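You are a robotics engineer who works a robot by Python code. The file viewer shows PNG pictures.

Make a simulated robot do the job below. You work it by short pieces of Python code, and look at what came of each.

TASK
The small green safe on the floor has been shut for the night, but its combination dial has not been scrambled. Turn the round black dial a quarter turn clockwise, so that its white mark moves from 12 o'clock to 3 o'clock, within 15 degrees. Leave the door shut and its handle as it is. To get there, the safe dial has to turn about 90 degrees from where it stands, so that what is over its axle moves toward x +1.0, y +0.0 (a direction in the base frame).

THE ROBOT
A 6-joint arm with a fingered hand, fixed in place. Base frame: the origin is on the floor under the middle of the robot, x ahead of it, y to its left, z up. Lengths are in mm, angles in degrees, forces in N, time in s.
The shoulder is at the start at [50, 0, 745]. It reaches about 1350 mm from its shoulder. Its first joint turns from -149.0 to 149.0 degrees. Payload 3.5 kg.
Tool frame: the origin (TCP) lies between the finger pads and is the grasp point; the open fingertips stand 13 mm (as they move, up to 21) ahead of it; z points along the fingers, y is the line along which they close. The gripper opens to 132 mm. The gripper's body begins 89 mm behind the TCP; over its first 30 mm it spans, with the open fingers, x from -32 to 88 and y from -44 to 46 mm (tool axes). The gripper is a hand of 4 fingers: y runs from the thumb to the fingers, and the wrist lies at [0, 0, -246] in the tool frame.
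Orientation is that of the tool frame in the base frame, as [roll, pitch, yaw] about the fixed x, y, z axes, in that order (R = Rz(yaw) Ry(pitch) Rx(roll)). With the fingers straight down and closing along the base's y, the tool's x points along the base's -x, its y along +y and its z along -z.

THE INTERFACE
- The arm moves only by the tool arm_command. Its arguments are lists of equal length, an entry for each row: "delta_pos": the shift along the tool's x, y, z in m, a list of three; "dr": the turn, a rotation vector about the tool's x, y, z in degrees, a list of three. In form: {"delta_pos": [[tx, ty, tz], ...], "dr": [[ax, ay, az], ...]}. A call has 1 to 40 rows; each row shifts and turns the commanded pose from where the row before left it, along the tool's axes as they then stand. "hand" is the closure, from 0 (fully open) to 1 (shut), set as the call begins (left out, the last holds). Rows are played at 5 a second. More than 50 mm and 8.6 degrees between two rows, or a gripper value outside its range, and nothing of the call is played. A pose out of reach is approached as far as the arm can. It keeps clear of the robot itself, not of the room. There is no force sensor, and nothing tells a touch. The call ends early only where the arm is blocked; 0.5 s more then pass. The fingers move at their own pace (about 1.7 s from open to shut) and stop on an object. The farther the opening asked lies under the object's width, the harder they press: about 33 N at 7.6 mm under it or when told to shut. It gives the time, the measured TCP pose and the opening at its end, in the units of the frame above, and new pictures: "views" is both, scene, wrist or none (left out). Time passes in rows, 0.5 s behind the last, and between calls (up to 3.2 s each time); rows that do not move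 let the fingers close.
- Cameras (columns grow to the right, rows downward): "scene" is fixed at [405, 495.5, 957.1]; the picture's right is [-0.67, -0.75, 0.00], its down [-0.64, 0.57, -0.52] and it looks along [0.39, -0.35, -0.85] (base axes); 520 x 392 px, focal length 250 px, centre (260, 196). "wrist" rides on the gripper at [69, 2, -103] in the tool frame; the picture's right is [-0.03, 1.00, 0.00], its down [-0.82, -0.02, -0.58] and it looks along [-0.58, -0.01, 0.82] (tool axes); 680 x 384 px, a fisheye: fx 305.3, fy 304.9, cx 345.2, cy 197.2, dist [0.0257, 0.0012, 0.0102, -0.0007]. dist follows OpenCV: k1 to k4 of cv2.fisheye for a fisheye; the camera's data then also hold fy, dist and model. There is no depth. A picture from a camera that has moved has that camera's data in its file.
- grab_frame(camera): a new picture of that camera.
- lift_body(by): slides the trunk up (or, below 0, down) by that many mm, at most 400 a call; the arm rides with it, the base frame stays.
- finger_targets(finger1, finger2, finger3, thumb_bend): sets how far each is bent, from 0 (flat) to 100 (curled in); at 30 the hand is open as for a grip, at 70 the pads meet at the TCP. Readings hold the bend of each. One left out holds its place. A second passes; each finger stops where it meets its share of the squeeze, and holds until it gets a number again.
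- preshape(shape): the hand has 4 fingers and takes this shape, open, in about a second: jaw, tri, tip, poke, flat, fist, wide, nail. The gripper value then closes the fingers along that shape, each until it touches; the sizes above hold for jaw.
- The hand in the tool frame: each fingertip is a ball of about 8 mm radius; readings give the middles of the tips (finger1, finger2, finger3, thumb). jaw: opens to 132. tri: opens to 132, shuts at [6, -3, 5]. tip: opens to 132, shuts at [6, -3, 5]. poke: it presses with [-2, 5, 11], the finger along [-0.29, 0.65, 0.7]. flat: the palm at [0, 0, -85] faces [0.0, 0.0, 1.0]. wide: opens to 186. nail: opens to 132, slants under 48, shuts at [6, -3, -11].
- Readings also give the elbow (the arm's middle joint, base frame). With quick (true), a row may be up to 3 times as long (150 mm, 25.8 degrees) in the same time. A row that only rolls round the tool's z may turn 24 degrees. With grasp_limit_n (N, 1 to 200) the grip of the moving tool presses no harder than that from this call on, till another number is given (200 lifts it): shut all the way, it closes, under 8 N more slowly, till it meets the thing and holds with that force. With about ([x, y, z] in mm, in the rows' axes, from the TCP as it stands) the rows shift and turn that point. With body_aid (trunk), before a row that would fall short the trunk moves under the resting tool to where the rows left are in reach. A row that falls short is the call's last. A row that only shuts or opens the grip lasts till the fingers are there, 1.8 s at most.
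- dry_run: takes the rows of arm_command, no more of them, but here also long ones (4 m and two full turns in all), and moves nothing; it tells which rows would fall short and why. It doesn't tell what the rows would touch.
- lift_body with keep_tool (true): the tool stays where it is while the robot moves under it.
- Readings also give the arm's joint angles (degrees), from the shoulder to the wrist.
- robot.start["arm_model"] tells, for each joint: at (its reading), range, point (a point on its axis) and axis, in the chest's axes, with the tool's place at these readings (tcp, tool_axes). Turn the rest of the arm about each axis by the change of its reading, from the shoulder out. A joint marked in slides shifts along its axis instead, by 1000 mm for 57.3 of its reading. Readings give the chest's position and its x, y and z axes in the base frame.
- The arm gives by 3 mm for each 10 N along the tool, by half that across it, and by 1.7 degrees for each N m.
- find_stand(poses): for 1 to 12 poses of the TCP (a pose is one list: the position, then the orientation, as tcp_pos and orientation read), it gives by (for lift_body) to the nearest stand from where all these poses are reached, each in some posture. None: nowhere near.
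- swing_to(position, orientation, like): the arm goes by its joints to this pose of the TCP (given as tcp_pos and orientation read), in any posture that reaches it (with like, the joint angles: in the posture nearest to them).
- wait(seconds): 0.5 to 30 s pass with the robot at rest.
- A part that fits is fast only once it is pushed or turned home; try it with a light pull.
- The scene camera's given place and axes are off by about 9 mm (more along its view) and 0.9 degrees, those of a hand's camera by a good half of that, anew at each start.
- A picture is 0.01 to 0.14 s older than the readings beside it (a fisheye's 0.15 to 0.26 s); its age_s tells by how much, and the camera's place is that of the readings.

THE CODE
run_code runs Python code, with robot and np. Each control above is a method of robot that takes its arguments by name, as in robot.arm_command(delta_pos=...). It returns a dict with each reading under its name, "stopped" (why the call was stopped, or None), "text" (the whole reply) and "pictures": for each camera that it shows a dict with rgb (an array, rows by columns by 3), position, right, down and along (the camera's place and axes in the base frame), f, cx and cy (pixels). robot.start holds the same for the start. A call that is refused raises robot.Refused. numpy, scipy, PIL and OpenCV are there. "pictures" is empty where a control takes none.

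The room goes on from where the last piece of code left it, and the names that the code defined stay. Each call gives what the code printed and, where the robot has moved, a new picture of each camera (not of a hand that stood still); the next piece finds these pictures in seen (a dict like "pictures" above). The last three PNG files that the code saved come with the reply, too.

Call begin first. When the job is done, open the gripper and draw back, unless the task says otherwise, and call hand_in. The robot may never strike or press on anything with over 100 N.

Request:
begin()

```text
The code runs in /workdir/runs/start0.
clock: 0.0
tcp_pos: [688.2, 128.5, 498.9]
orientation: [179.9, 0.0, -180.0]
opening: 131.7
shape: jaw
bend: [30.0, 30.0, 30.0, 30.0]
fingertips: [[18.8, 74.1, 5.1], [-18.1, 73.6, 4.8], [-17.7, -74.7, 5.6], [17.7, -74.0, 4.3]]
joint angles: [-11.4, 0.0, 5.3, 4.5, 0.0, -90.0, -78.6]
elbow: [590.2, 108.6, 744.7]
trunk travel left (down, up): [-410.0, 560.0]
chest position: [0.7, 0.1, 744.8]
chest axes: [[1.0, -0.0002, 0.0], [0.0002, 1.0, 0.0], [0.0, 0.0, 1.0]]
at 0 s; pictures: scene, wrist
```

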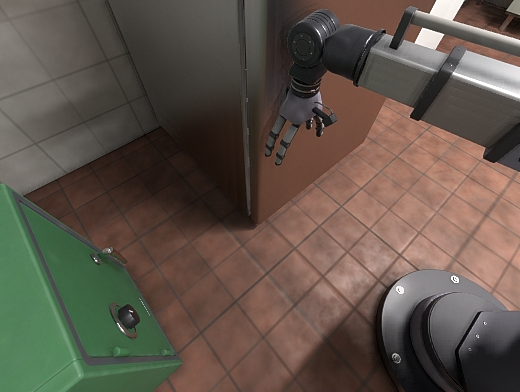

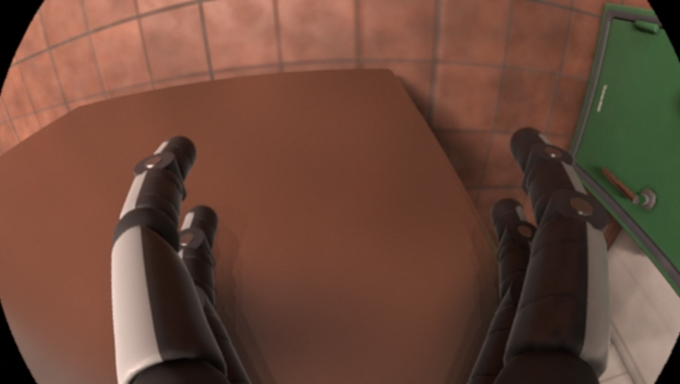

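```python
from PIL import Image
import cv2, json
print({k:v for k,v in robot.start.items() if k not in('pictures',)})
for k,p in robot.start['pictures'].items():
    print(k,{a:b for a,b in p.items() if a!='rgb'})
s=robot.start['pictures']['scene']['rgb']
Image.fromarray(s).resize((1560,1176),Image.LANCZOS).save('s.png')
Image.fromarray(s[220:380,60:200]).resize((980,1120),Image.LANCZOS).save('s2.png')
w=robot.start['pictures']['wrist']['rgb']
Image.fromarray(w).resize((1360,768),Image.LANCZOS).save('w.png')
```

```text
{'stopped': None, 'text': 'clock: 0.0\ntcp_pos: [688.2, 128.5, 498.9]\norientation: [179.9, 0.0, -180.0]\nopening: 131.7\nshape: jaw\nbend: [30.0, 30.0, 30.0, 30.0]\nfingertips: [[18.8, 74.1, 5.1], [-18.1, 73.6, 4.8], [-17.7, -74.7, 5.6], [17.7, -74.0, 4.3]]\njoint angles: [-11.4, 0.0, 5.3, 4.5, 0.0, -90.0, -78.6]\nelbow: [590.2, 108.6, 744.7]\ntrunk travel left (down, up): [-410.0, 560.0]\nchest position: [0.7, 0.1, 744.8]\nchest axes: [[1.0, -0.0002, 0.0], [0.0002, 1.0, 0.0], [0.0, 0.0, 1.0]]', 'clock': 0.0, 'tcp_pos': [688.2, 128.5, 498.9], 'orientation': [179.9, 0.0, -180.0], 'opening': 131.7, 'shape': 'jaw', 'bend': [30.0, 30.0, 30.0, 30.0], 'fingertips': [[18.8, 74.1, 5.1], [-18.1, 73.6, 4.8], [-17.7, -74.7, 5.6], [17.7, -74.0, 4.3]], 'joint angles': [-11.4, 0.0, 5.3, 4.5, 0.0, -90.0, -78.6], 'elbow': [590.2, 108.6, 744.7], 'trunk travel left (down, up)': [-410.0, 560.0], 'chest position': [0.7, 0.1, 744.8], 'chest axes': [[1.0, -0.0002, 0.0], [0.0002, 1.0, 0.0], [0.0, 0.0, 1.0]], 'arm_model': {'at': [-11.43, 0.0, 5.27, 4.52, 0.0, -90.0, -78.56], 'range': [[-147.0, 147.0], [0.0, 0.0], [0.0, 18.0], [0.0, 18.0], [-164.0, 164.0], [-115.0, 115.0], [-172.0, 172.0]], 'point': [[50.0, 0.0, -110.0], [50.0, 0.0, 0.0], [492.9, 89.6, 0.0], [589.9, 109.2, 0.0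], [589.9, 109.2, 0.0], [687.9, 129.0, 0.0], [687.9, 129.0, -65.0]], 'axis': [[0.0, 0.0, -1.0], [0.0, 0.0, 0.0], [0.9802, 0.1982, 0.0], [0.9802, 0.1982, 0.0], [0.9802, 0.1982, 0.0], [0.1982, -0.9802, 0.0], [0.0, -0.0001, -1.0]], 'slides': [False, False, True, True, False, False, False], 'tcp': [687.9, 129.0, -246.3], 'tool_axes': [[-1.0, 0.0002, 0.0], [0.0002, 1.0, -0.0001], [0.0, -0.0001, -1.0]]}}
scene {'position': array([405. , 495.5, 957.1]), 'right': array([-0.6655, -0.7464,  0.    ]), 'down': array([-0.6358,  0.5668, -0.5239]), 'along': array([ 0.3911, -0.3487, -0.8518]), 'f': 249.5, 'cx': 260.0, 'cy': 196.0, 'age_s': 0.092}
wrist {'position': array([617.9, 130.2, 602. ]), 'right': array([ 2.560e-02,  9.997e-01, -8.000e-04]), 'down': array([ 0.8172, -0.0205,  0.5761]), 'along': array([ 0.5759, -0.0153, -0.8174]), 'f': 305.3, 'cx': 345.2, 'cy': 197.2, 'fy': 304.9, 'dist': array([ 0.0257,  0.0012,  0.0102, -0.0007]), 'model': 'fisheye', 'age_s': 0.182}
at 0 s; pictures: s.png, s2.png, w.png
```

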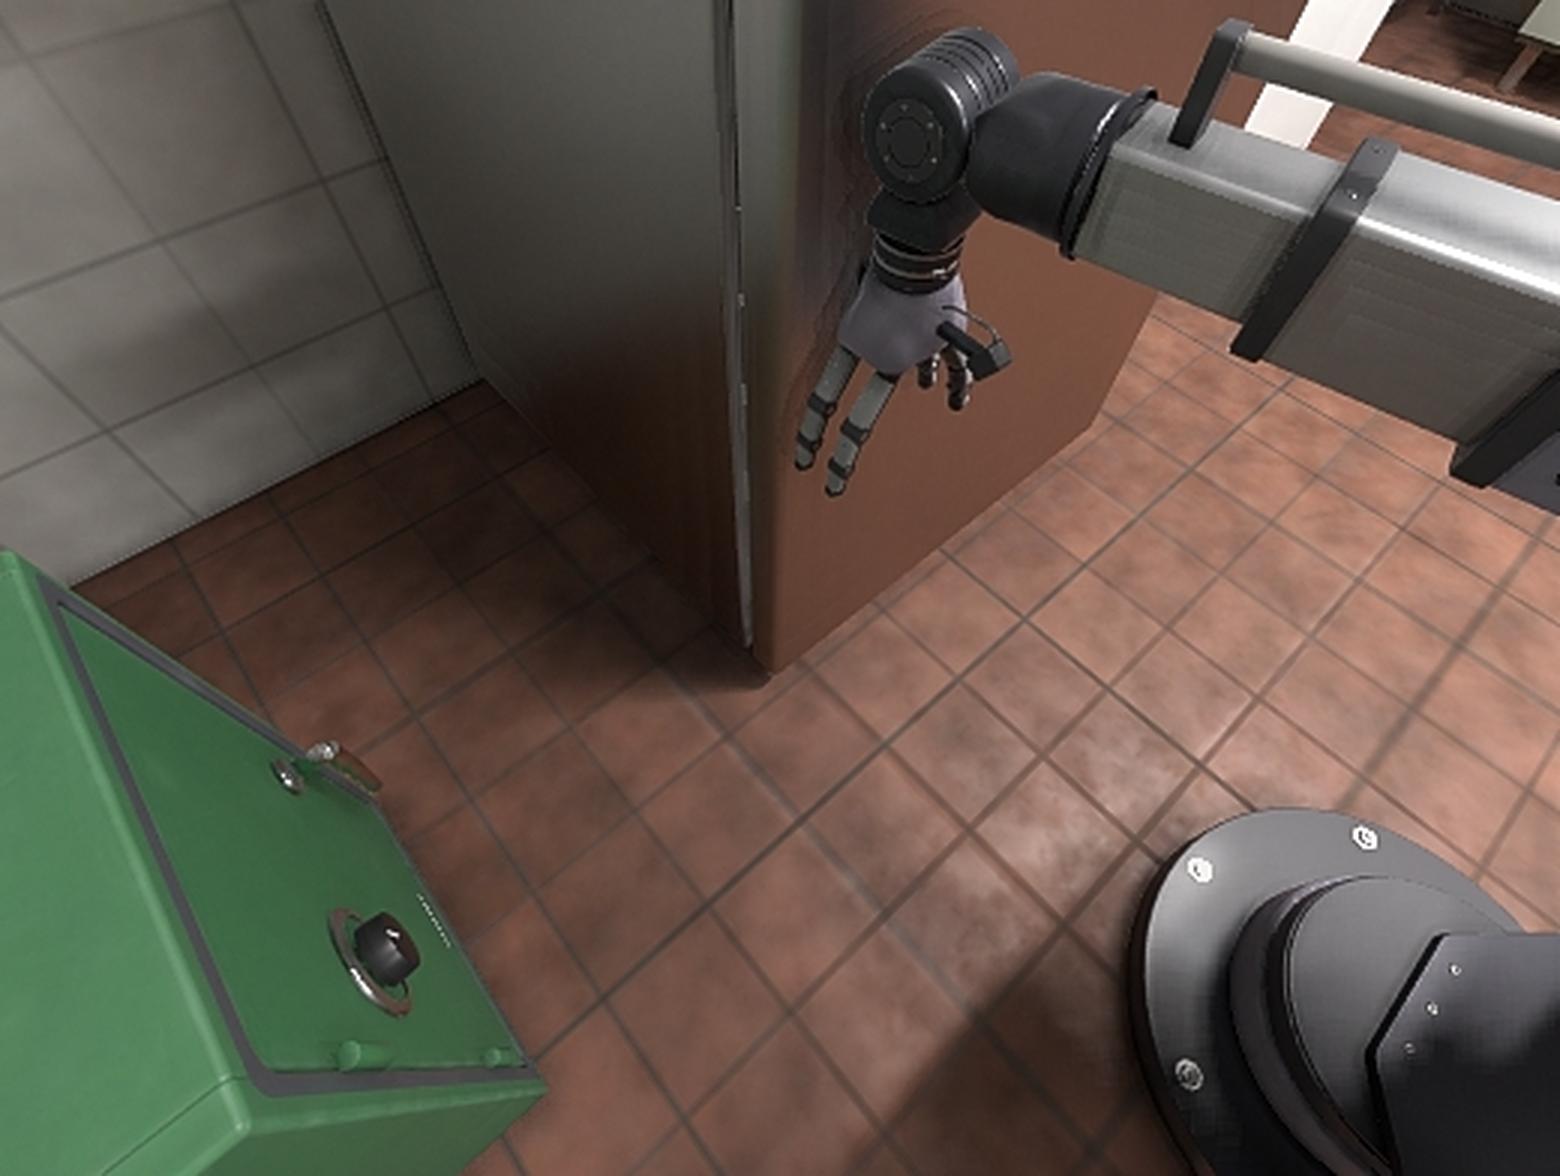

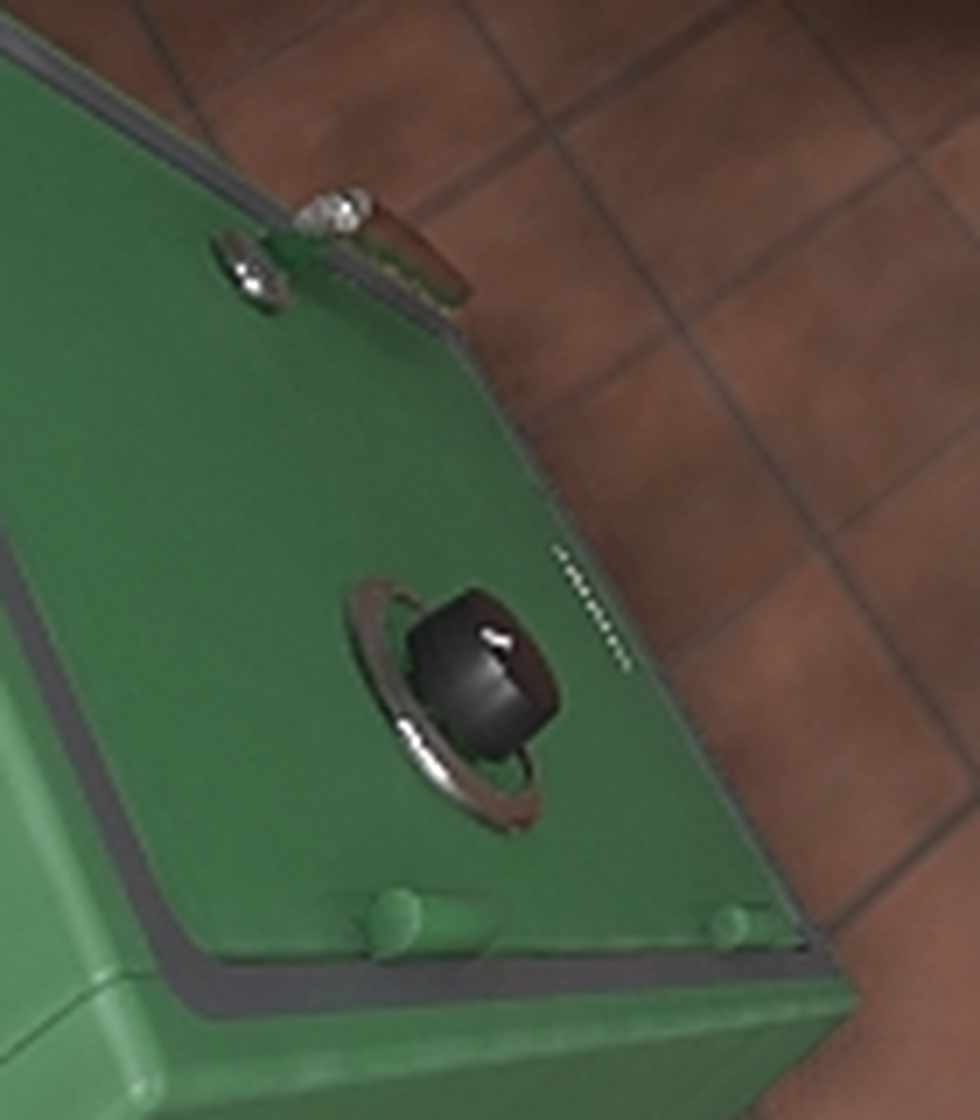

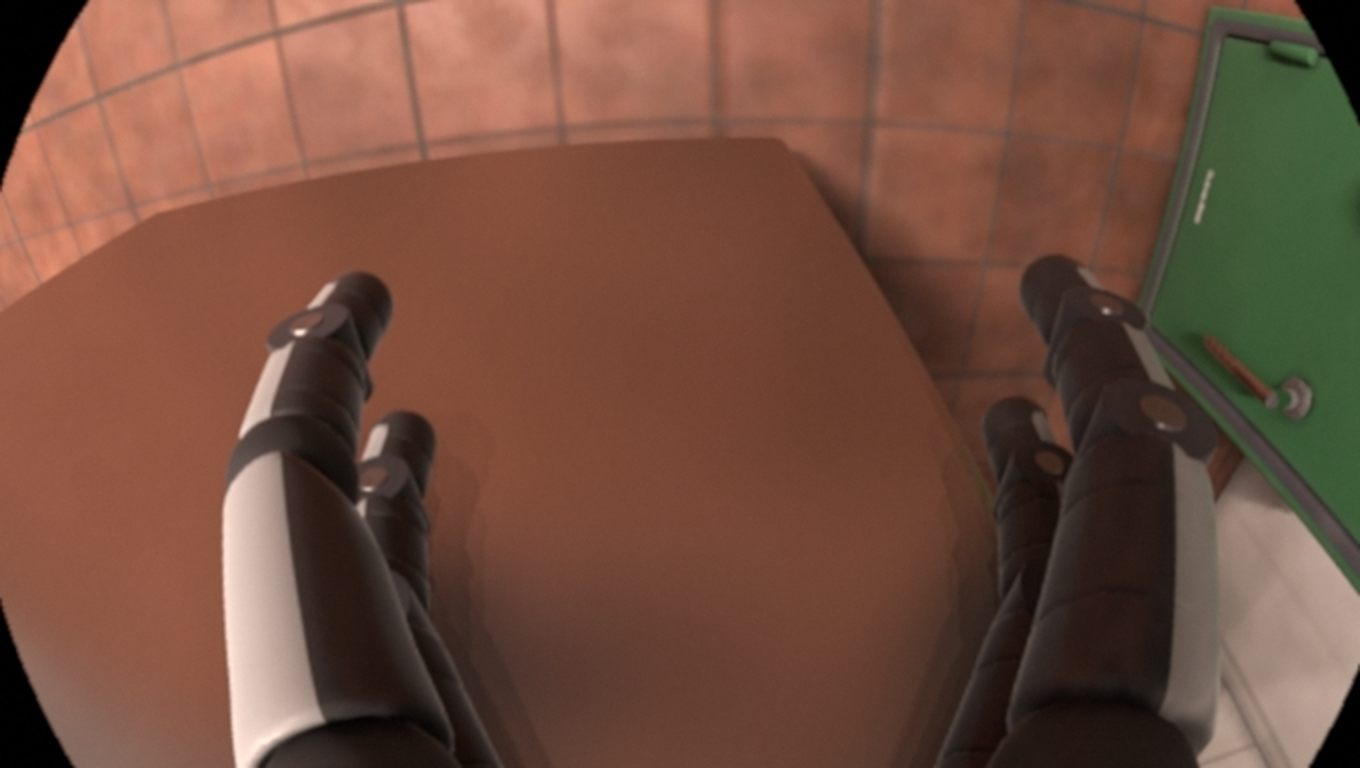

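```python
from scipy.spatial.transform import Rotation as Rot
np.set_printoptions(precision=2,suppress=True)
cur=robot.start
def Rof(o): return Rot.from_euler('xyz',o,degrees=True).as_matrix()
def ray(p,u,v):
    if p.get('model')=='fisheye':
        K=np.array([[p['f'],0,p['cx']],[0,p['fy'],p['cy']],[0,0,1.]])
        x=(u-p['cx'])/p['f'];y=(v-p['cy'])/p['fy'];td=np.hypot(x,y);t=td;k=p['dist']
        for _ in range(30): t=td/(1+k[0]*t**2+k[1]*t**4+k[2]*t**6+k[3]*t**8)
        d=np.array([x/td*np.sin(t),y/td*np.sin(t),np.cos(t)])
    else:
        d=np.array([(u-p['cx'])/p['f'],(v-p['cy'])/p['f'],1.]);d/=np.linalg.norm(d)
    return d[0]*np.array(p['right'])+d[1]*np.array(p['down'])+d[2]*np.array(p['along'])
def hit(p,u,v,ax,val):
    d=ray(p,u,v);o=np.array(p['position']);return o+d*(val-o[ax])/d[ax]
def proj(p,X):
    X=np.atleast_2d(X)-np.array(p['position']);c=np.stack([X@p['right'],X@p['down'],X@p['along']],1)
    if p.get('model')=='fisheye':
        r=np.hypot(c[:,0],c[:,1]);t=np.arctan2(r,c[:,2]);k=p['dist']
        td=t*(1+k[0]*t**2+k[1]*t**4+k[2]*t**6+k[3]*t**8)
        return np.stack([p['cx']+p['f']*td*c[:,0]/r,p['cy']+p['fy']*td*c[:,1]/r],1)
    return np.stack([p['cx']+p['f']*c[:,0]/c[:,2],p['cy']+p['f']*c[:,1]/c[:,2]],1)
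def rows_for(poses,p0,R0):
    dp=[];dr=[]
    for p,R in poses:
        dp.append((R0.T@(p-p0)/1000).tolist());dr.append(Rot.from_matrix(R0.T@R).as_rotvec(degrees=True).tolist());p0,R0=p,R
    return dp,dr
def interp(p0,R0,p1,R1,step=25,ang=5,off=np.zeros(3)):
    rv=Rot.from_matrix(R0.T@R1).as_rotvec()
    a0=p0+R0@off;a1=p1+R1@off
    n=int(max(1,np.ceil(max(np.linalg.norm(p1-p0),np.linalg.norm(a1-a0))/step),np.ceil(np.degrees(np.linalg.norm(rv))/ang)))
    out=[]
    for i in range(1,n+1):
        R=R0@Rot.from_rotvec(rv*i/n).as_matrix();out.append((a0+(a1-a0)*i/n-R@off,R))
    return out
def pose(): return np.array(cur['tcp_pos'],float),Rof(cur['orientation'])
def show(r):
    for k in('stopped','clock','tcp_pos','orientation','opening','joint angles','chest position','trunk travel left (down, up)','fingertips','bend'): print(k,r.get(k))
def go(p1,R1=None,step=25,ang=5,off=np.zeros(3),dry=False,**kw):
    global cur
    p0,R0=pose()
    if R1 is None:R1=R0
    dp,dr=rows_for(interp(p0,R0,np.array(p1,float),R1,step,ang,off),p0,R0)
    if dry: print(robot.dry_run(delta_pos=dp,dr=dr)['text']);return
    cur=robot.arm_command(delta_pos=dp,dr=dr,**kw);show(cur);return cur
S0=robot.start['pictures']['scene'];W0=robot.start['pictures']['wrist']
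print('cab corner',hit(S0,257.3,225.7,2,0),hit(W0,391,70,2,0))
print('safe',hit(S0,182.7,363.3,2,0),hit(W0,606,4,2,0),hit(S0,126,266.7,2,0))
print('dial',hit(S0,60+440/7,220+700/7,1,700))
Rup=np.array([[0,0,1],[1,0,0],[0,1,0.]]).T   # x up, y=+x, z=+y
Rside=np.array([[-1,0,0],[0,0,1],[0,1,0.]]).T # x=-x,y=+z,z=+y
print(np.linalg.det(Rup),np.linalg.det(Rside))
go([590,150,499],dry=True)
print(robot.find_stand(poses=[[660,670,320]+Rot.from_matrix(R).as_euler('xyz',degrees=True).tolist() for R in (Rside,Rup)]))
```

```text
cab corner [742.77 209.52   0.  ] [739.56 216.29   0.  ]
safe [541.   704.42   0.  ] [535.4  706.38   0.  ] [948.84 699.1    0.  ]
dial [667.67 700.   294.53]
1.0 1.0
every row is in reach
fingertips at the last pose, as now bent (base frame): [[572.0, 225.0, 493.0], [608.0, 225.0, 493.0], [608.0, 77.0, 493.0], [572.0, 77.0, 493.0]]
{'stopped': None, 'text': 'by: None', 'by': None, 'pictures': {}}
at 0 s; pictures: scene, wrist
```

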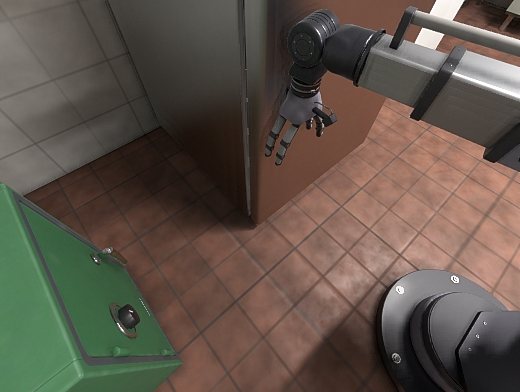

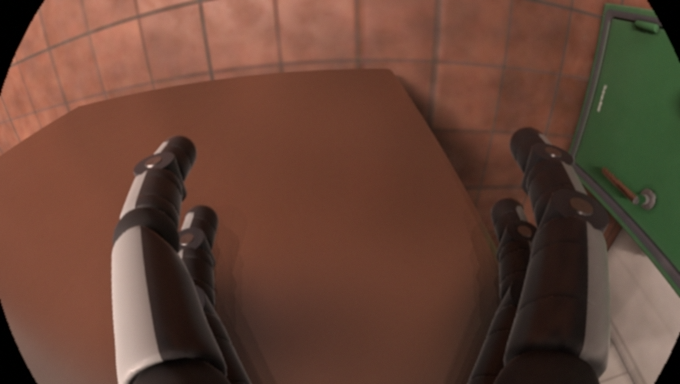

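```python
go([600,150,499])
go([580,290,499])
WO=np.array([0,0,-246.])
wr=np.array([580,290,745.])
go(wr-Rside@WO,Rside,off=WO,dry=True)
```

```text
stopped None
clock 1.3
tcp_pos [600.1, 150.8, 498.8]
orientation [-180.0, 0.1, -180.0]
opening 131.7
joint angles [-15.4, 0.0, 2.9, 2.2, -0.1, -89.9, -74.6]
chest position [0.7, 0.1, 744.8]
trunk travel left (down, up) [-410.0, 560.0]
fingertips [[18.8, 74.1, 5.1], [-18.1, 73.6, 4.8], [-17.7, -74.7, 5.6], [17.7, -74.0, 4.3]]
bend [30.0, 30.0, 30.0, 30.0]
stopped None
clock 3.1
tcp_pos [580.8, 289.5, 498.6]
orientation [-180.0, 0.0, 179.9]
opening 131.7
joint angles [-28.7, 0.0, 3.9, 3.2, -0.1, -90.0, -61.2]
chest position [0.7, 0.1, 744.8]
trunk travel left (down, up) [-410.0, 560.0]
fingertips [[18.8, 74.1, 5.1], [-18.1, 73.6, 4.8], [-17.7, -74.7, 5.6], [17.7, -74.0, 4.3]]
bend [30.0, 30.0, 30.0, 30.0]
every row is in reach
fingertips at the last pose, as now bent (base frame): [[560.0, 541.0, 818.0], [596.0, 541.0, 818.0], [596.0, 541.0, 670.0], [560.0, 541.0, 670.0]]
at 3 s; pictures: scene, wrist
```

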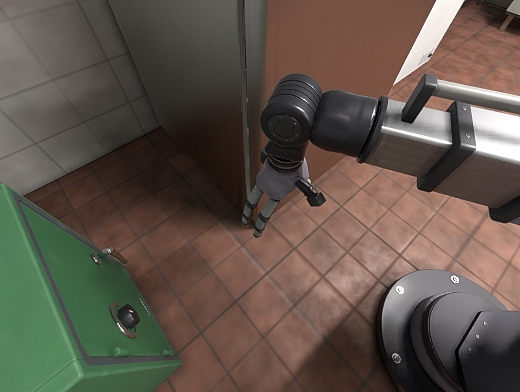

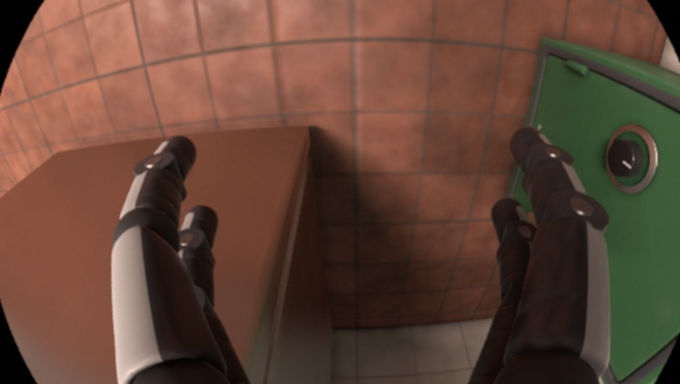

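```python
W1=seen['wrist']
go(wr-Rside@WO,Rside,off=WO)
cur=robot.lift_body(by=-250);show(cur)
```

```text
stopped None
clock 7.3
tcp_pos [579.8, 535.7, 743.3]
orientation [90.3, 0.1, 179.8]
opening 131.7
joint angles [-28.6, 0.0, 3.8, 3.2, 89.7, -61.1, -90.0]
chest position [0.7, 0.1, 744.7]
trunk travel left (down, up) [-410.0, 560.0]
fingertips [[18.8, 74.1, 5.1], [-18.1, 73.6, 4.8], [-17.7, -74.7, 5.6], [17.7, -74.0, 4.3]]
bend [30.0, 30.0, 30.0, 30.0]
stopped None
clock 10.5
tcp_pos [579.6, 534.7, 494.6]
orientation [90.4, 0.2, 179.8]
opening 131.7
joint angles [-28.6, 0.0, 3.8, 3.2, 89.6, -61.2, -89.9]
chest position [-0.3, 0.7, 495.0]
trunk travel left (down, up) [-160.0, 810.0]
fingertips [[18.8, 74.1, 5.1], [-18.1, 73.6, 4.8], [-17.7, -74.7, 5.6], [17.7, -74.0, 4.3]]
bend [30.0, 30.0, 30.0, 30.0]
at 11 s; pictures: scene, wrist
```

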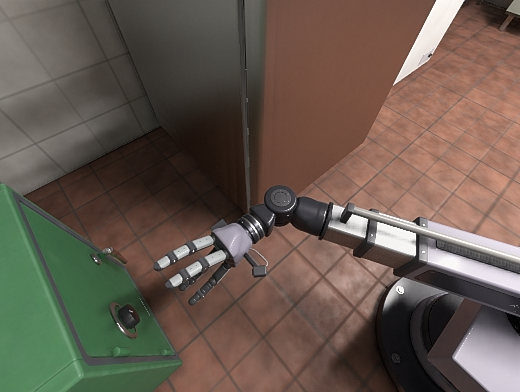

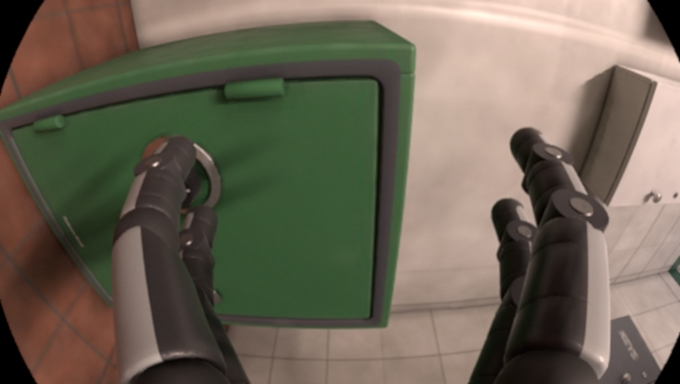

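```python
W2=seen['wrist']
cur=robot.lift_body(by=-158);show(cur)
robot.wait(seconds=0.6)
W3=robot.grab_frame(camera='wrist')['pictures']['wrist']
Image.fromarray(W3['rgb']).resize((1360,768),Image.LANCZOS).save('w.png')
```

```text
stopped None
clock 12.9
tcp_pos [579.3, 534.4, 335.9]
orientation [90.2, 0.1, 179.9]
opening 131.7
joint angles [-28.6, 0.0, 3.8, 3.2, 89.8, -61.2, -90.0]
chest position [0.3, -1.6, 337.2]
trunk travel left (down, up) [-2.0, 968.0]
fingertips [[18.8, 74.1, 5.1], [-18.1, 73.6, 4.8], [-17.7, -74.7, 5.6], [17.7, -74.0, 4.3]]
bend [30.0, 30.0, 30.0, 30.0]
at 14 s; pictures: scene, wrist, w.png
```

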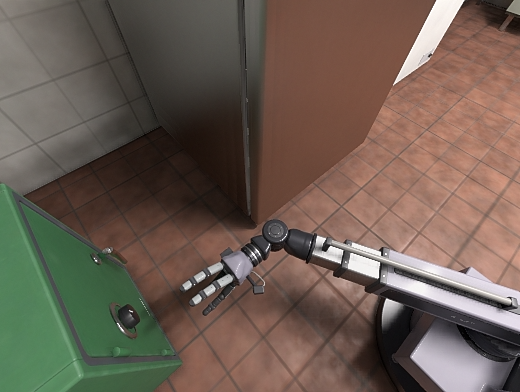

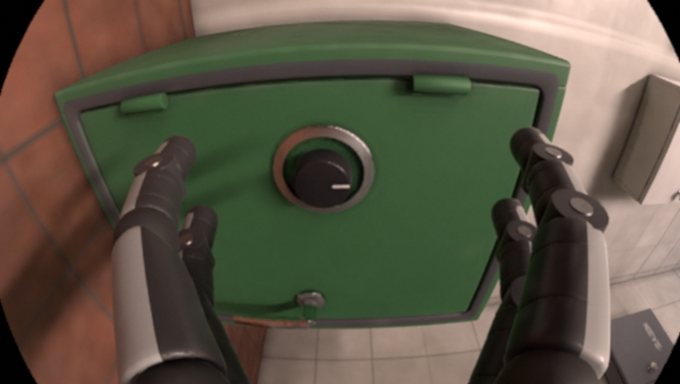

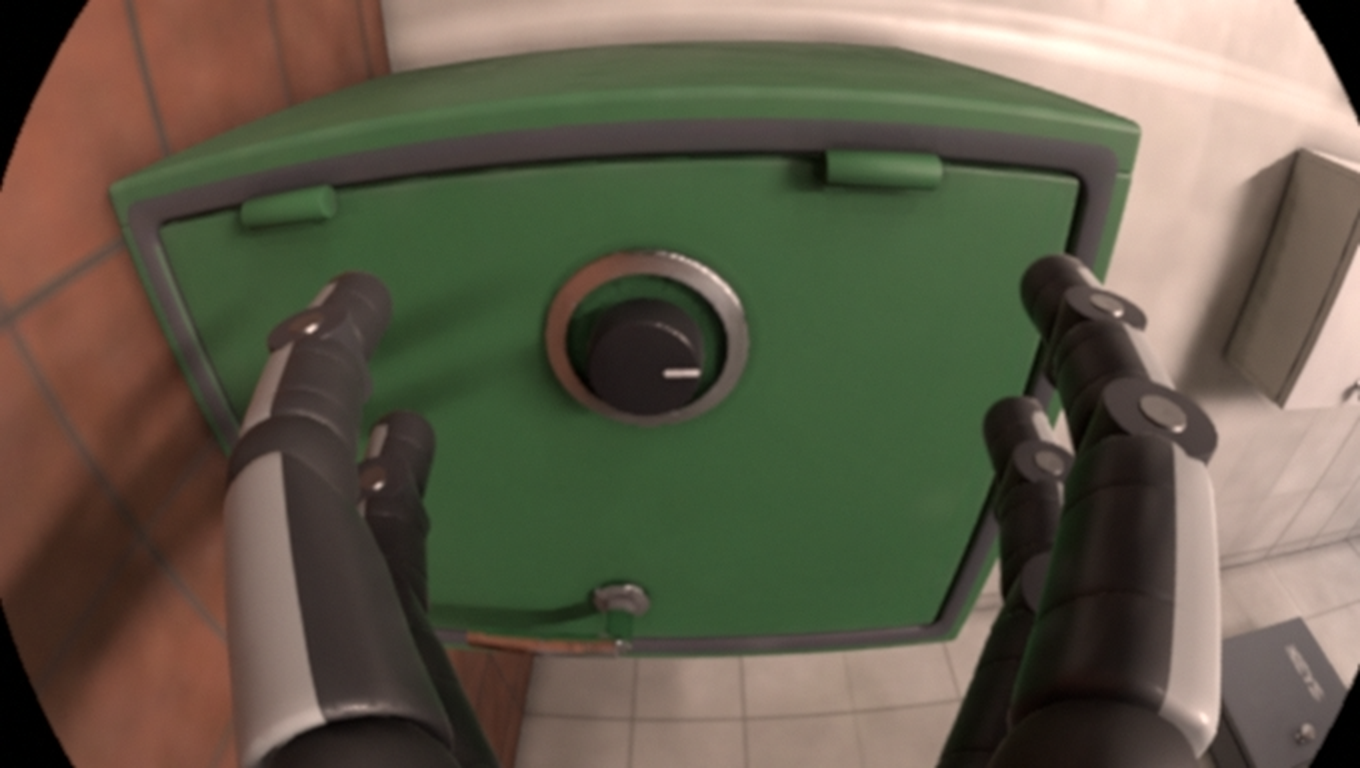

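```python
def snap(name=None):
    robot.wait(seconds=0.5)
    p=robot.grab_frame(camera='wrist')['pictures']['wrist']
    if name: Image.fromarray(p['rgb']).resize((1360,768),Image.LANCZOS).save(name)
    return p
def tri(obs):
    A=np.zeros((3,3));b=np.zeros(3)
    for p,u,v in obs:
        d=ray(p,u,v);M=np.eye(3)-np.outer(d,d);A+=M;b+=M@np.array(p['position'])
    X=np.linalg.solve(A,b);return X,[ (proj(p,X)[0]-[u,v]).round(1) for p,u,v in obs]
print(tri([(W3,340.5,186.5),(W1,626.5,164.5),(S0,60+496/7-.5,220+637/7-.5)]))
go([660,590,337],Rside)
W4=snap('w4.png')
go([660,590,337],Rup,ang=8)
W5=snap('w5.png')
```

```text
(array([661.56, 667.03, 330.96]), [array([ 1., -4.]), array([-2. ,  0.6]), array([-0.3, -0.5])])
stopped None
clock 14.8
tcp_pos [660.5, 590.3, 337.8]
orientation [90.0, -0.1, -179.9]
opening 131.7
joint angles [-29.4, 0.0, 6.7, 6.0, 90.0, -60.6, -89.9]
chest position [0.3, -1.6, 337.2]
trunk travel left (down, up) [-2.0, 968.0]
fingertips [[18.8, 74.1, 5.1], [-18.1, 73.6, 4.8], [-17.7, -74.7, 5.6], [17.7, -74.0, 4.3]]
bend [30.0, 30.0, 30.0, 30.0]
stopped None
clock 18.0
tcp_pos [659.4, 591.0, 336.9]
orientation [-117.4, -89.8, 27.3]
opening 131.7
joint angles [-29.5, 0.0, 6.6, 6.0, 89.9, -60.5, 0.3]
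chest position [0.3, -1.6, 337.7]
trunk travel left (down, up) [-2.0, 968.0]
fingertips [[18.8, 74.1, 5.1], [-18.1, 73.6, 4.8], [-17.7, -74.7, 5.6], [17.7, -74.0, 4.3]]
bend [30.0, 30.0, 30.0, 30.0]
at 19 s; pictures: scene, wrist, w4.png, w5.png
```

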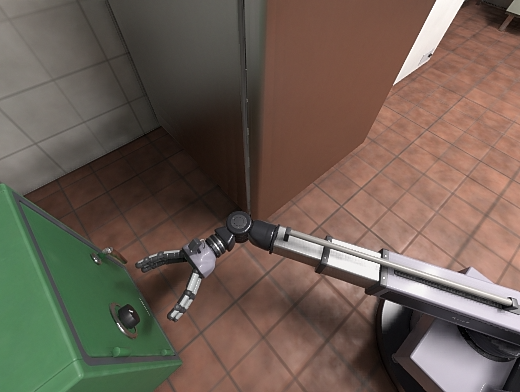

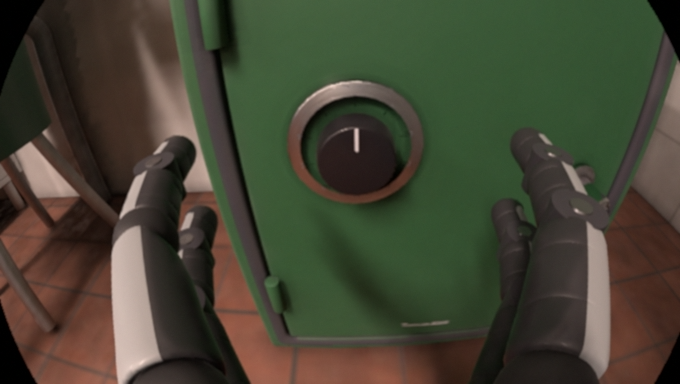

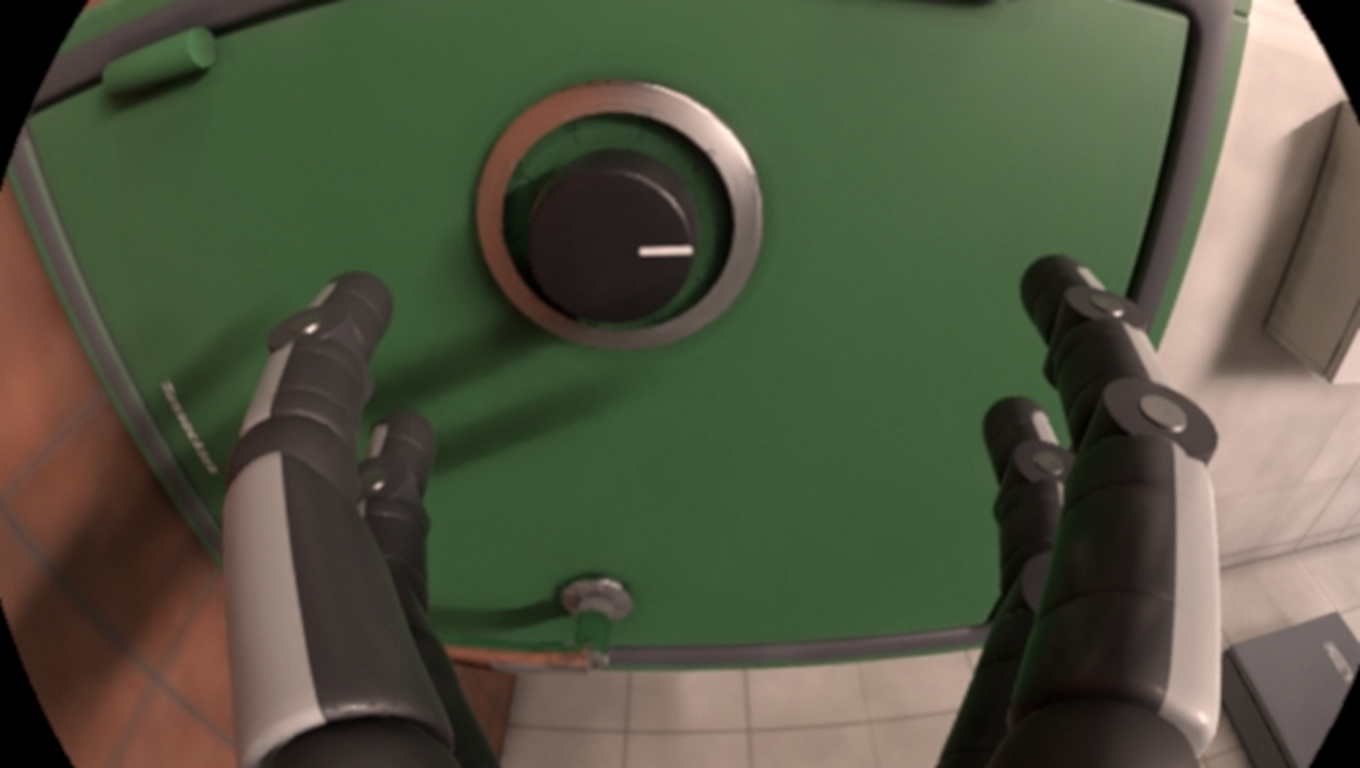

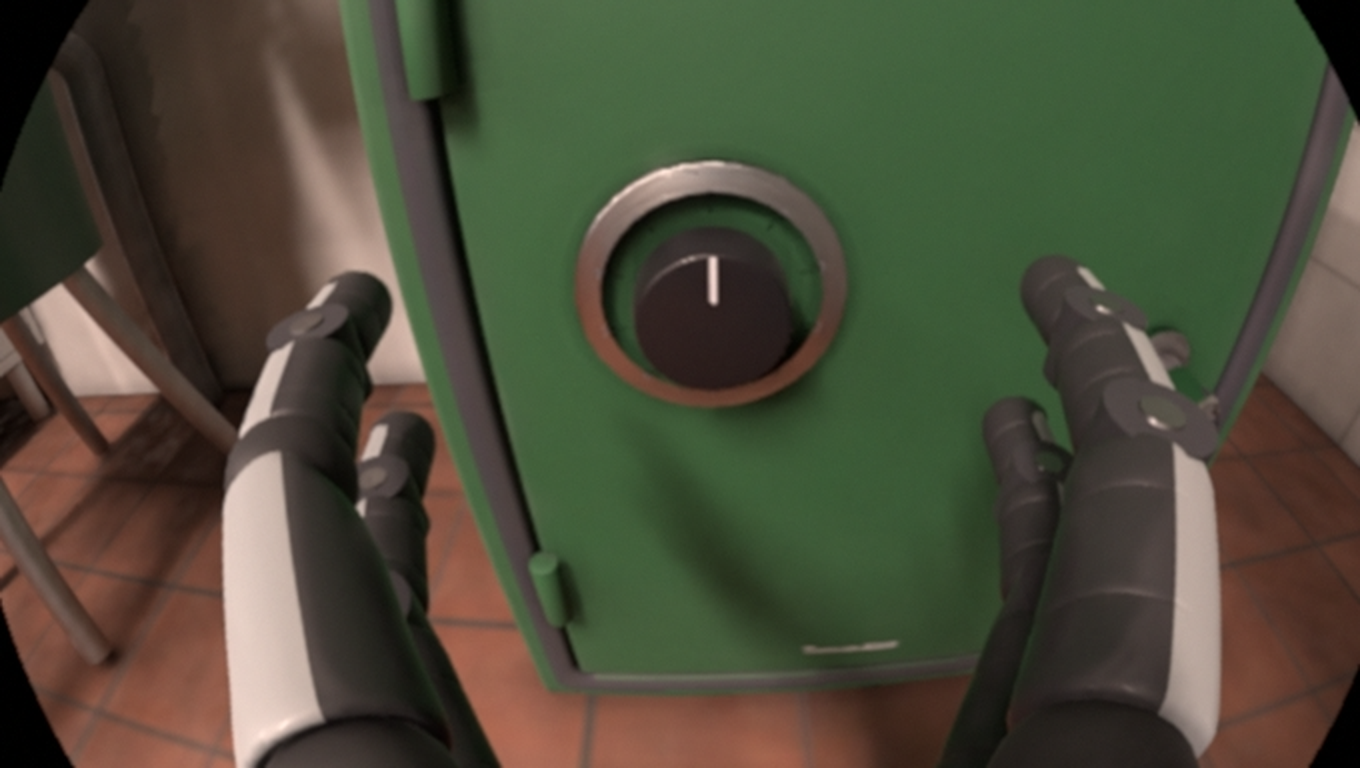

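```python
Rs2=Rup@Rot.from_euler('z',90,degrees=True).as_matrix()
go([660,590,337],Rs2,ang=8)
W6=snap('w6.png')
def markpts(p,box):
    u0,v0,u1,v1=box
    g=p['rgb'][v0:v1,u0:u1].astype(float).min(2)
    m=g>0.5*(g.max()+np.median(g))
    n,lab,st,ce=cv2.connectedComponentsWithStats(m.astype(np.uint8))
    i=1+np.argmax(st[1:,4]);ys,xs=np.nonzero(lab==i);P=np.stack([xs+u0,ys+v0],1).astype(float)
    c=P.mean(0);e,V=np.linalg.eigh(np.cov((P-c).T));d=V[:,1];L=np.sqrt(12*e[1])
    return c,c-d*L/2,c+d*L/2
for p,b in((W3,(325,178,354,196)),(W4,(312,115,350,135)),(W5,(346,124,366,158))): print(markpts(p,b))
```

```text
stopped None
clock 21.4
tcp_pos [659.4, 589.9, 338.0]
orientation [-90.0, -0.3, 0.2]
opening 131.7
joint angles [-29.4, 0.0, 6.6, 6.0, 90.0, -60.7, 89.7]
chest position [0.3, -1.6, 337.7]
trunk travel left (down, up) [-2.0, 968.0]
fingertips [[18.8, 74.1, 5.1], [-18.1, 73.6, 4.8], [-17.7, -74.7, 5.6], [17.7, -74.0, 4.3]]
bend [30.0, 30.0, 30.0, 30.0]
(array([340.67, 185.98]), array([349.28, 185.92]), array([332.06, 186.04]))
(array([332.47, 124.98]), array([344.9 , 124.38]), array([320.03, 125.59]))
(array([356.18, 138.84]), array([355.81, 127.37]), array([356.54, 150.31]))
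at 22 s; pictures: scene, wrist, w6.png
```

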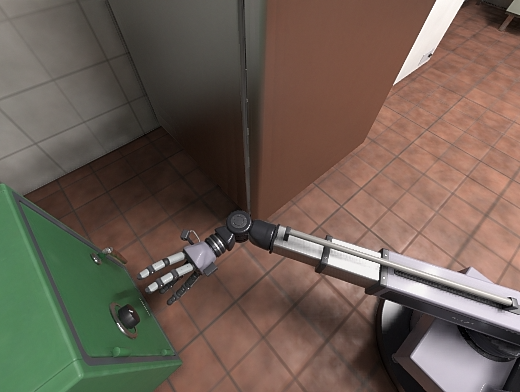

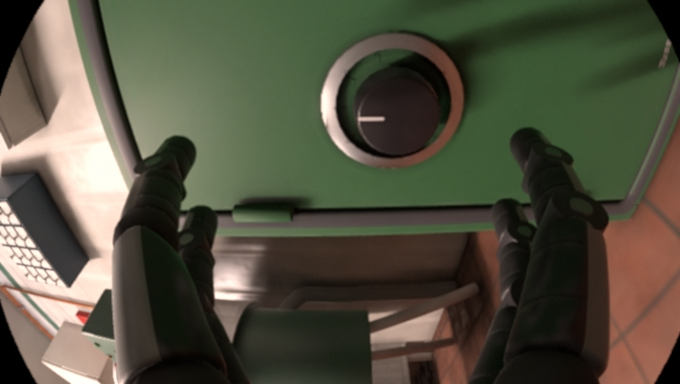

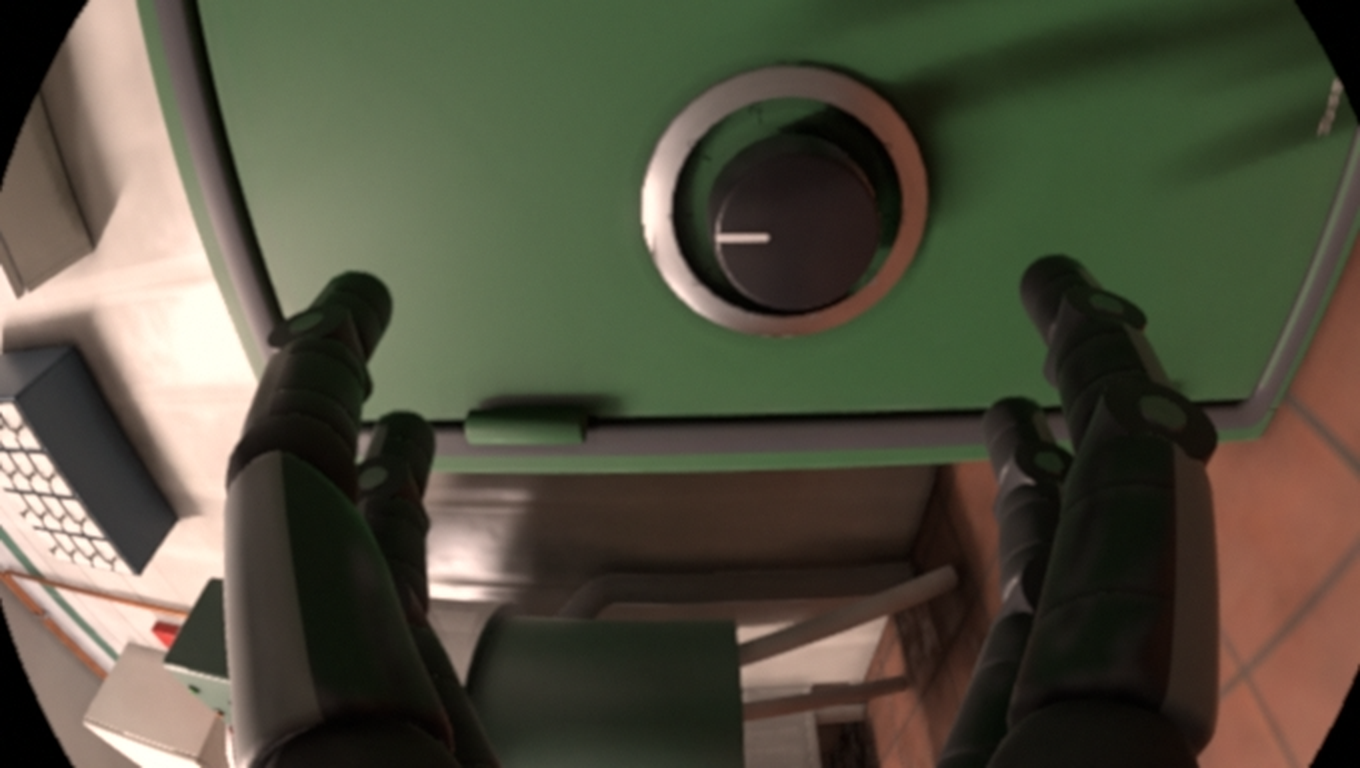

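```python
from scipy.optimize import least_squares
views=[W3,W4,W5,W6]
M=[markpts(W3,(325,178,354,196)),markpts(W4,(312,115,350,135)),markpts(W5,(346,124,366,158)),markpts(W6,(356,112,392,126))]
print(M[3])
h=lambda L:np.array(L,float)/2-.25
ring=[h([(545,340),(648,250),(749,340),(648,427)]),h([(477,215),(620,80),(763,215),(622,350)]),h([(575,288),(712,160),(848,285),(712,408)]),h([(641,208),(788,63),(929,195),(783,337)])]
face=[h([(587,368),(643,415)]),h([(530,245),(610,322),(610,167),(693,245)]),h([(636,320),(714,390),(791,320),(714,254)]),h([(716,236),(797,312),(879,232)])]
base=[h([(648,298)]),h([(618,149)]),h([(712,226)]),h([(793,134)])]
def corr(p,c):
    B=np.stack([p['right'],p['down'],p['along']],1);q=dict(p)
    q['position']=np.array(p['position'])+B@c[:3];B2=B@Rot.from_rotvec(c[3:6],degrees=True).as_matrix()
    q['right'],q['down'],q['along']=B2.T;return q
tipsT=np.array([[17.7,-74,4.3],[-17.7,-74.7,5.6],[18.8,74.1,5.1],[-18.1,73.6,4.8]])
tipsW=np.array(robot.start['tcp_pos'])+tipsT@Rof(robot.start['orientation']).T
tipsP=h([(358,303),(406,440),(1054,288),(1012,425)])
print(proj(W0,tipsW)-tipsP)
def res(x):
    c=x[:6];cx,cz,yf,rf,yr,rr,mr,yb,mx=x[6:];r=list(c[:3]/3)+list(c[3:]/0.4)
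    for p,m,a,b,bb in zip(views,M,ring,face,base):
        q=corr(p,c)
        r+=list((proj(q,[cx+mx,yf-.5,cz+mr])[0]-m[0])/0.8)
        for u,v in a: X=hit(q,u,v,1,yr);r.append((np.hypot(X[0]-cx,X[2]-cz)-rr)/0.7)
        for u,v in b: X=hit(q,u,v,1,yf);r.append((np.hypot(X[0]-cx,X[2]-cz)-rf)/0.7)
        for u,v in bb: X=hit(q,u,v,1,yb);r.append((np.hypot(X[0]-cx,X[2]-cz)-rf)/0.7)
    r+=list((proj(corr(W0,c),tipsW)-tipsP).ravel()/2.5)
    return np.array(r)
f=least_squares(res,[0]*6+[660,315,667,25,695,48,17,695,0]);print(f.x,np.sqrt(np.mean(f.fun**2)));print(np.sqrt(np.diag(np.linalg.inv(f.jac.T@f.jac))))
cc=f.x[:6];print(f.fun)
for p,m in zip(views,M):
    q=corr(p,cc);a=hit(q,*m[1],1,f.x[8]);b=hit(q,*m[2],1,f.x[8]);print(a,b)
```

```text
(array([370.04, 118.5 ]), array([383.01, 118.5 ]), array([357.06, 118.5 ]))
[[-4.02  6.02]
 [-6.03 -0.95]
 [-9.5   3.02]
 [-8.95  2.65]]
[ -3.5    2.54   3.23   0.45   0.04  -0.12 661.69 309.57 662.09  25.18
 684.93  49.01  17.46 686.86  -0.03] 1.075154725437723
[0.77 0.72 0.86 0.26 0.2  0.25 0.22 0.33 1.72 0.31 2.09 0.48 0.36 2.27
 0.34]
[-1.17  0.85  1.08  1.12  0.1  -0.29  0.13 -0.87  0.69  0.03  0.14  0.98
  0.31 -0.83 -1.11 -0.22  0.31 -0.98  0.43  0.26 -1.57 -1.78 -1.8   1.98
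  0.97  2.01  0.05 -2.17 -0.89 -1.44  0.17  1.67 -0.51  0.89 -0.09 -1.5
 -0.89  1.79 -0.1   0.89  1.51 -0.12 -1.78  0.63  0.64 -1.21  2.29 -0.34
  0.26 -1.28 -1.47  0.21 -0.42  0.06  0.06]
[662.78 662.09 334.6 ] [662.61 662.09 319.17]
[661.51 662.09 334.55] [661.84 662.09 319.61]
[661.49 662.09 333.3 ] [661.83 662.09 317.73]
[661.4  662.09 320.04] [661.5  662.09 335.6 ]
at 22 s; pictures: none, as the robot has not moved
```

```python
Image.fromarray(W1['rgb'][110:210,585:680]).resize((950,1000),Image.BICUBIC).save('w1.png')
C=np.array([661.7,662.5,309.6])
al=9.3
Rmid=Rot.from_euler('x',-al,degrees=True).as_matrix()@Rup
print(Rmid)
def G(th,d):  # tips' middle on the dial's axis, d mm behind the dial's face
    R=Rot.from_euler('y',th,degrees=True).as_matrix()@Rmid
    return C+np.array([0,d,0])-R@np.array([0,0,5.]),R
for th in(-45,0,45,50):
    p,R=G(th,10);print(th,p,p+R@WO)
p,R=G(-45,-45)
go(p,R,ang=7,dry=True)
go(p,R,ang=7)
W7=snap('w7.png')
dp,dr=rows_for([G(t,-45) for t in np.arange(-42,46,3)],*pose())
print(robot.dry_run(delta_pos=dp,dr=dr)['text'])
```

```text
[[ 0.    1.    0.  ]
 [ 0.16  0.    0.99]
 [ 0.99  0.   -0.16]]
-45 [661.13 667.57 310.17] [633.02 424.8  338.28]
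0 [661.7  667.57 310.41] [661.7  424.8  350.16]
45 [662.27 667.57 310.17] [690.38 424.8  338.28]
50 [662.32 667.57 310.12] [692.77 424.8  335.67]
would fall short: row 5, 10, 20 (row 5: the arm can't take that pose from this posture; short by 2.0 mm and 3.0 degrees; another posture of the arm reaches the last pose; with body_aid the robot looks for a place from which the rows are in reach)
fingertips at the last pose, as now bent (base frame): [[701.0, 619.0, 373.0], [726.0, 614.0, 348.0], [621.0, 614.0, 243.0], [596.0, 620.0, 268.0]]
stopped None
clock 23.1
tcp_pos [658.0, 594.9, 328.2]
orientation [-92.2, -30.5, 1.4]
opening 131.7
joint angles [-29.7, 0.0, 6.6, 6.1, 87.7, -60.5, 60.6]
chest position [0.7, -0.3, 334.5]
trunk travel left (down, up) [-2.0, 968.0]
fingertips [[18.8, 74.1, 5.1], [-18.1, 73.6, 4.8], [-17.7, -74.7, 5.6], [17.7, -74.0, 4.3]]
bend [30.0, 30.0, 30.0, 30.0]
would fall short: row 1, 2, 3, 4, 5, 6, 7, 8, 9, 10, 11, 12, 13, 14, 15, 16, 17, 18, 19, 20, 21, 22, 23, 24, 25, 26, 27, 28 (row 1: the arm can't take that pose from this posture; short by 20.0 mm and 85.0 degrees; another posture of the arm reaches the last pose; with body_aid the robot looks for a place from which the rows are in reach)
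fingertips at the last pose, as now bent (base frame): [[727.0, 619.0, 269.0], [702.0, 613.0, 244.0], [597.0, 614.0, 349.0], [622.0, 620.0, 374.0]]
at 24 s; pictures: scene, wrist, w1.png, w7.png
```

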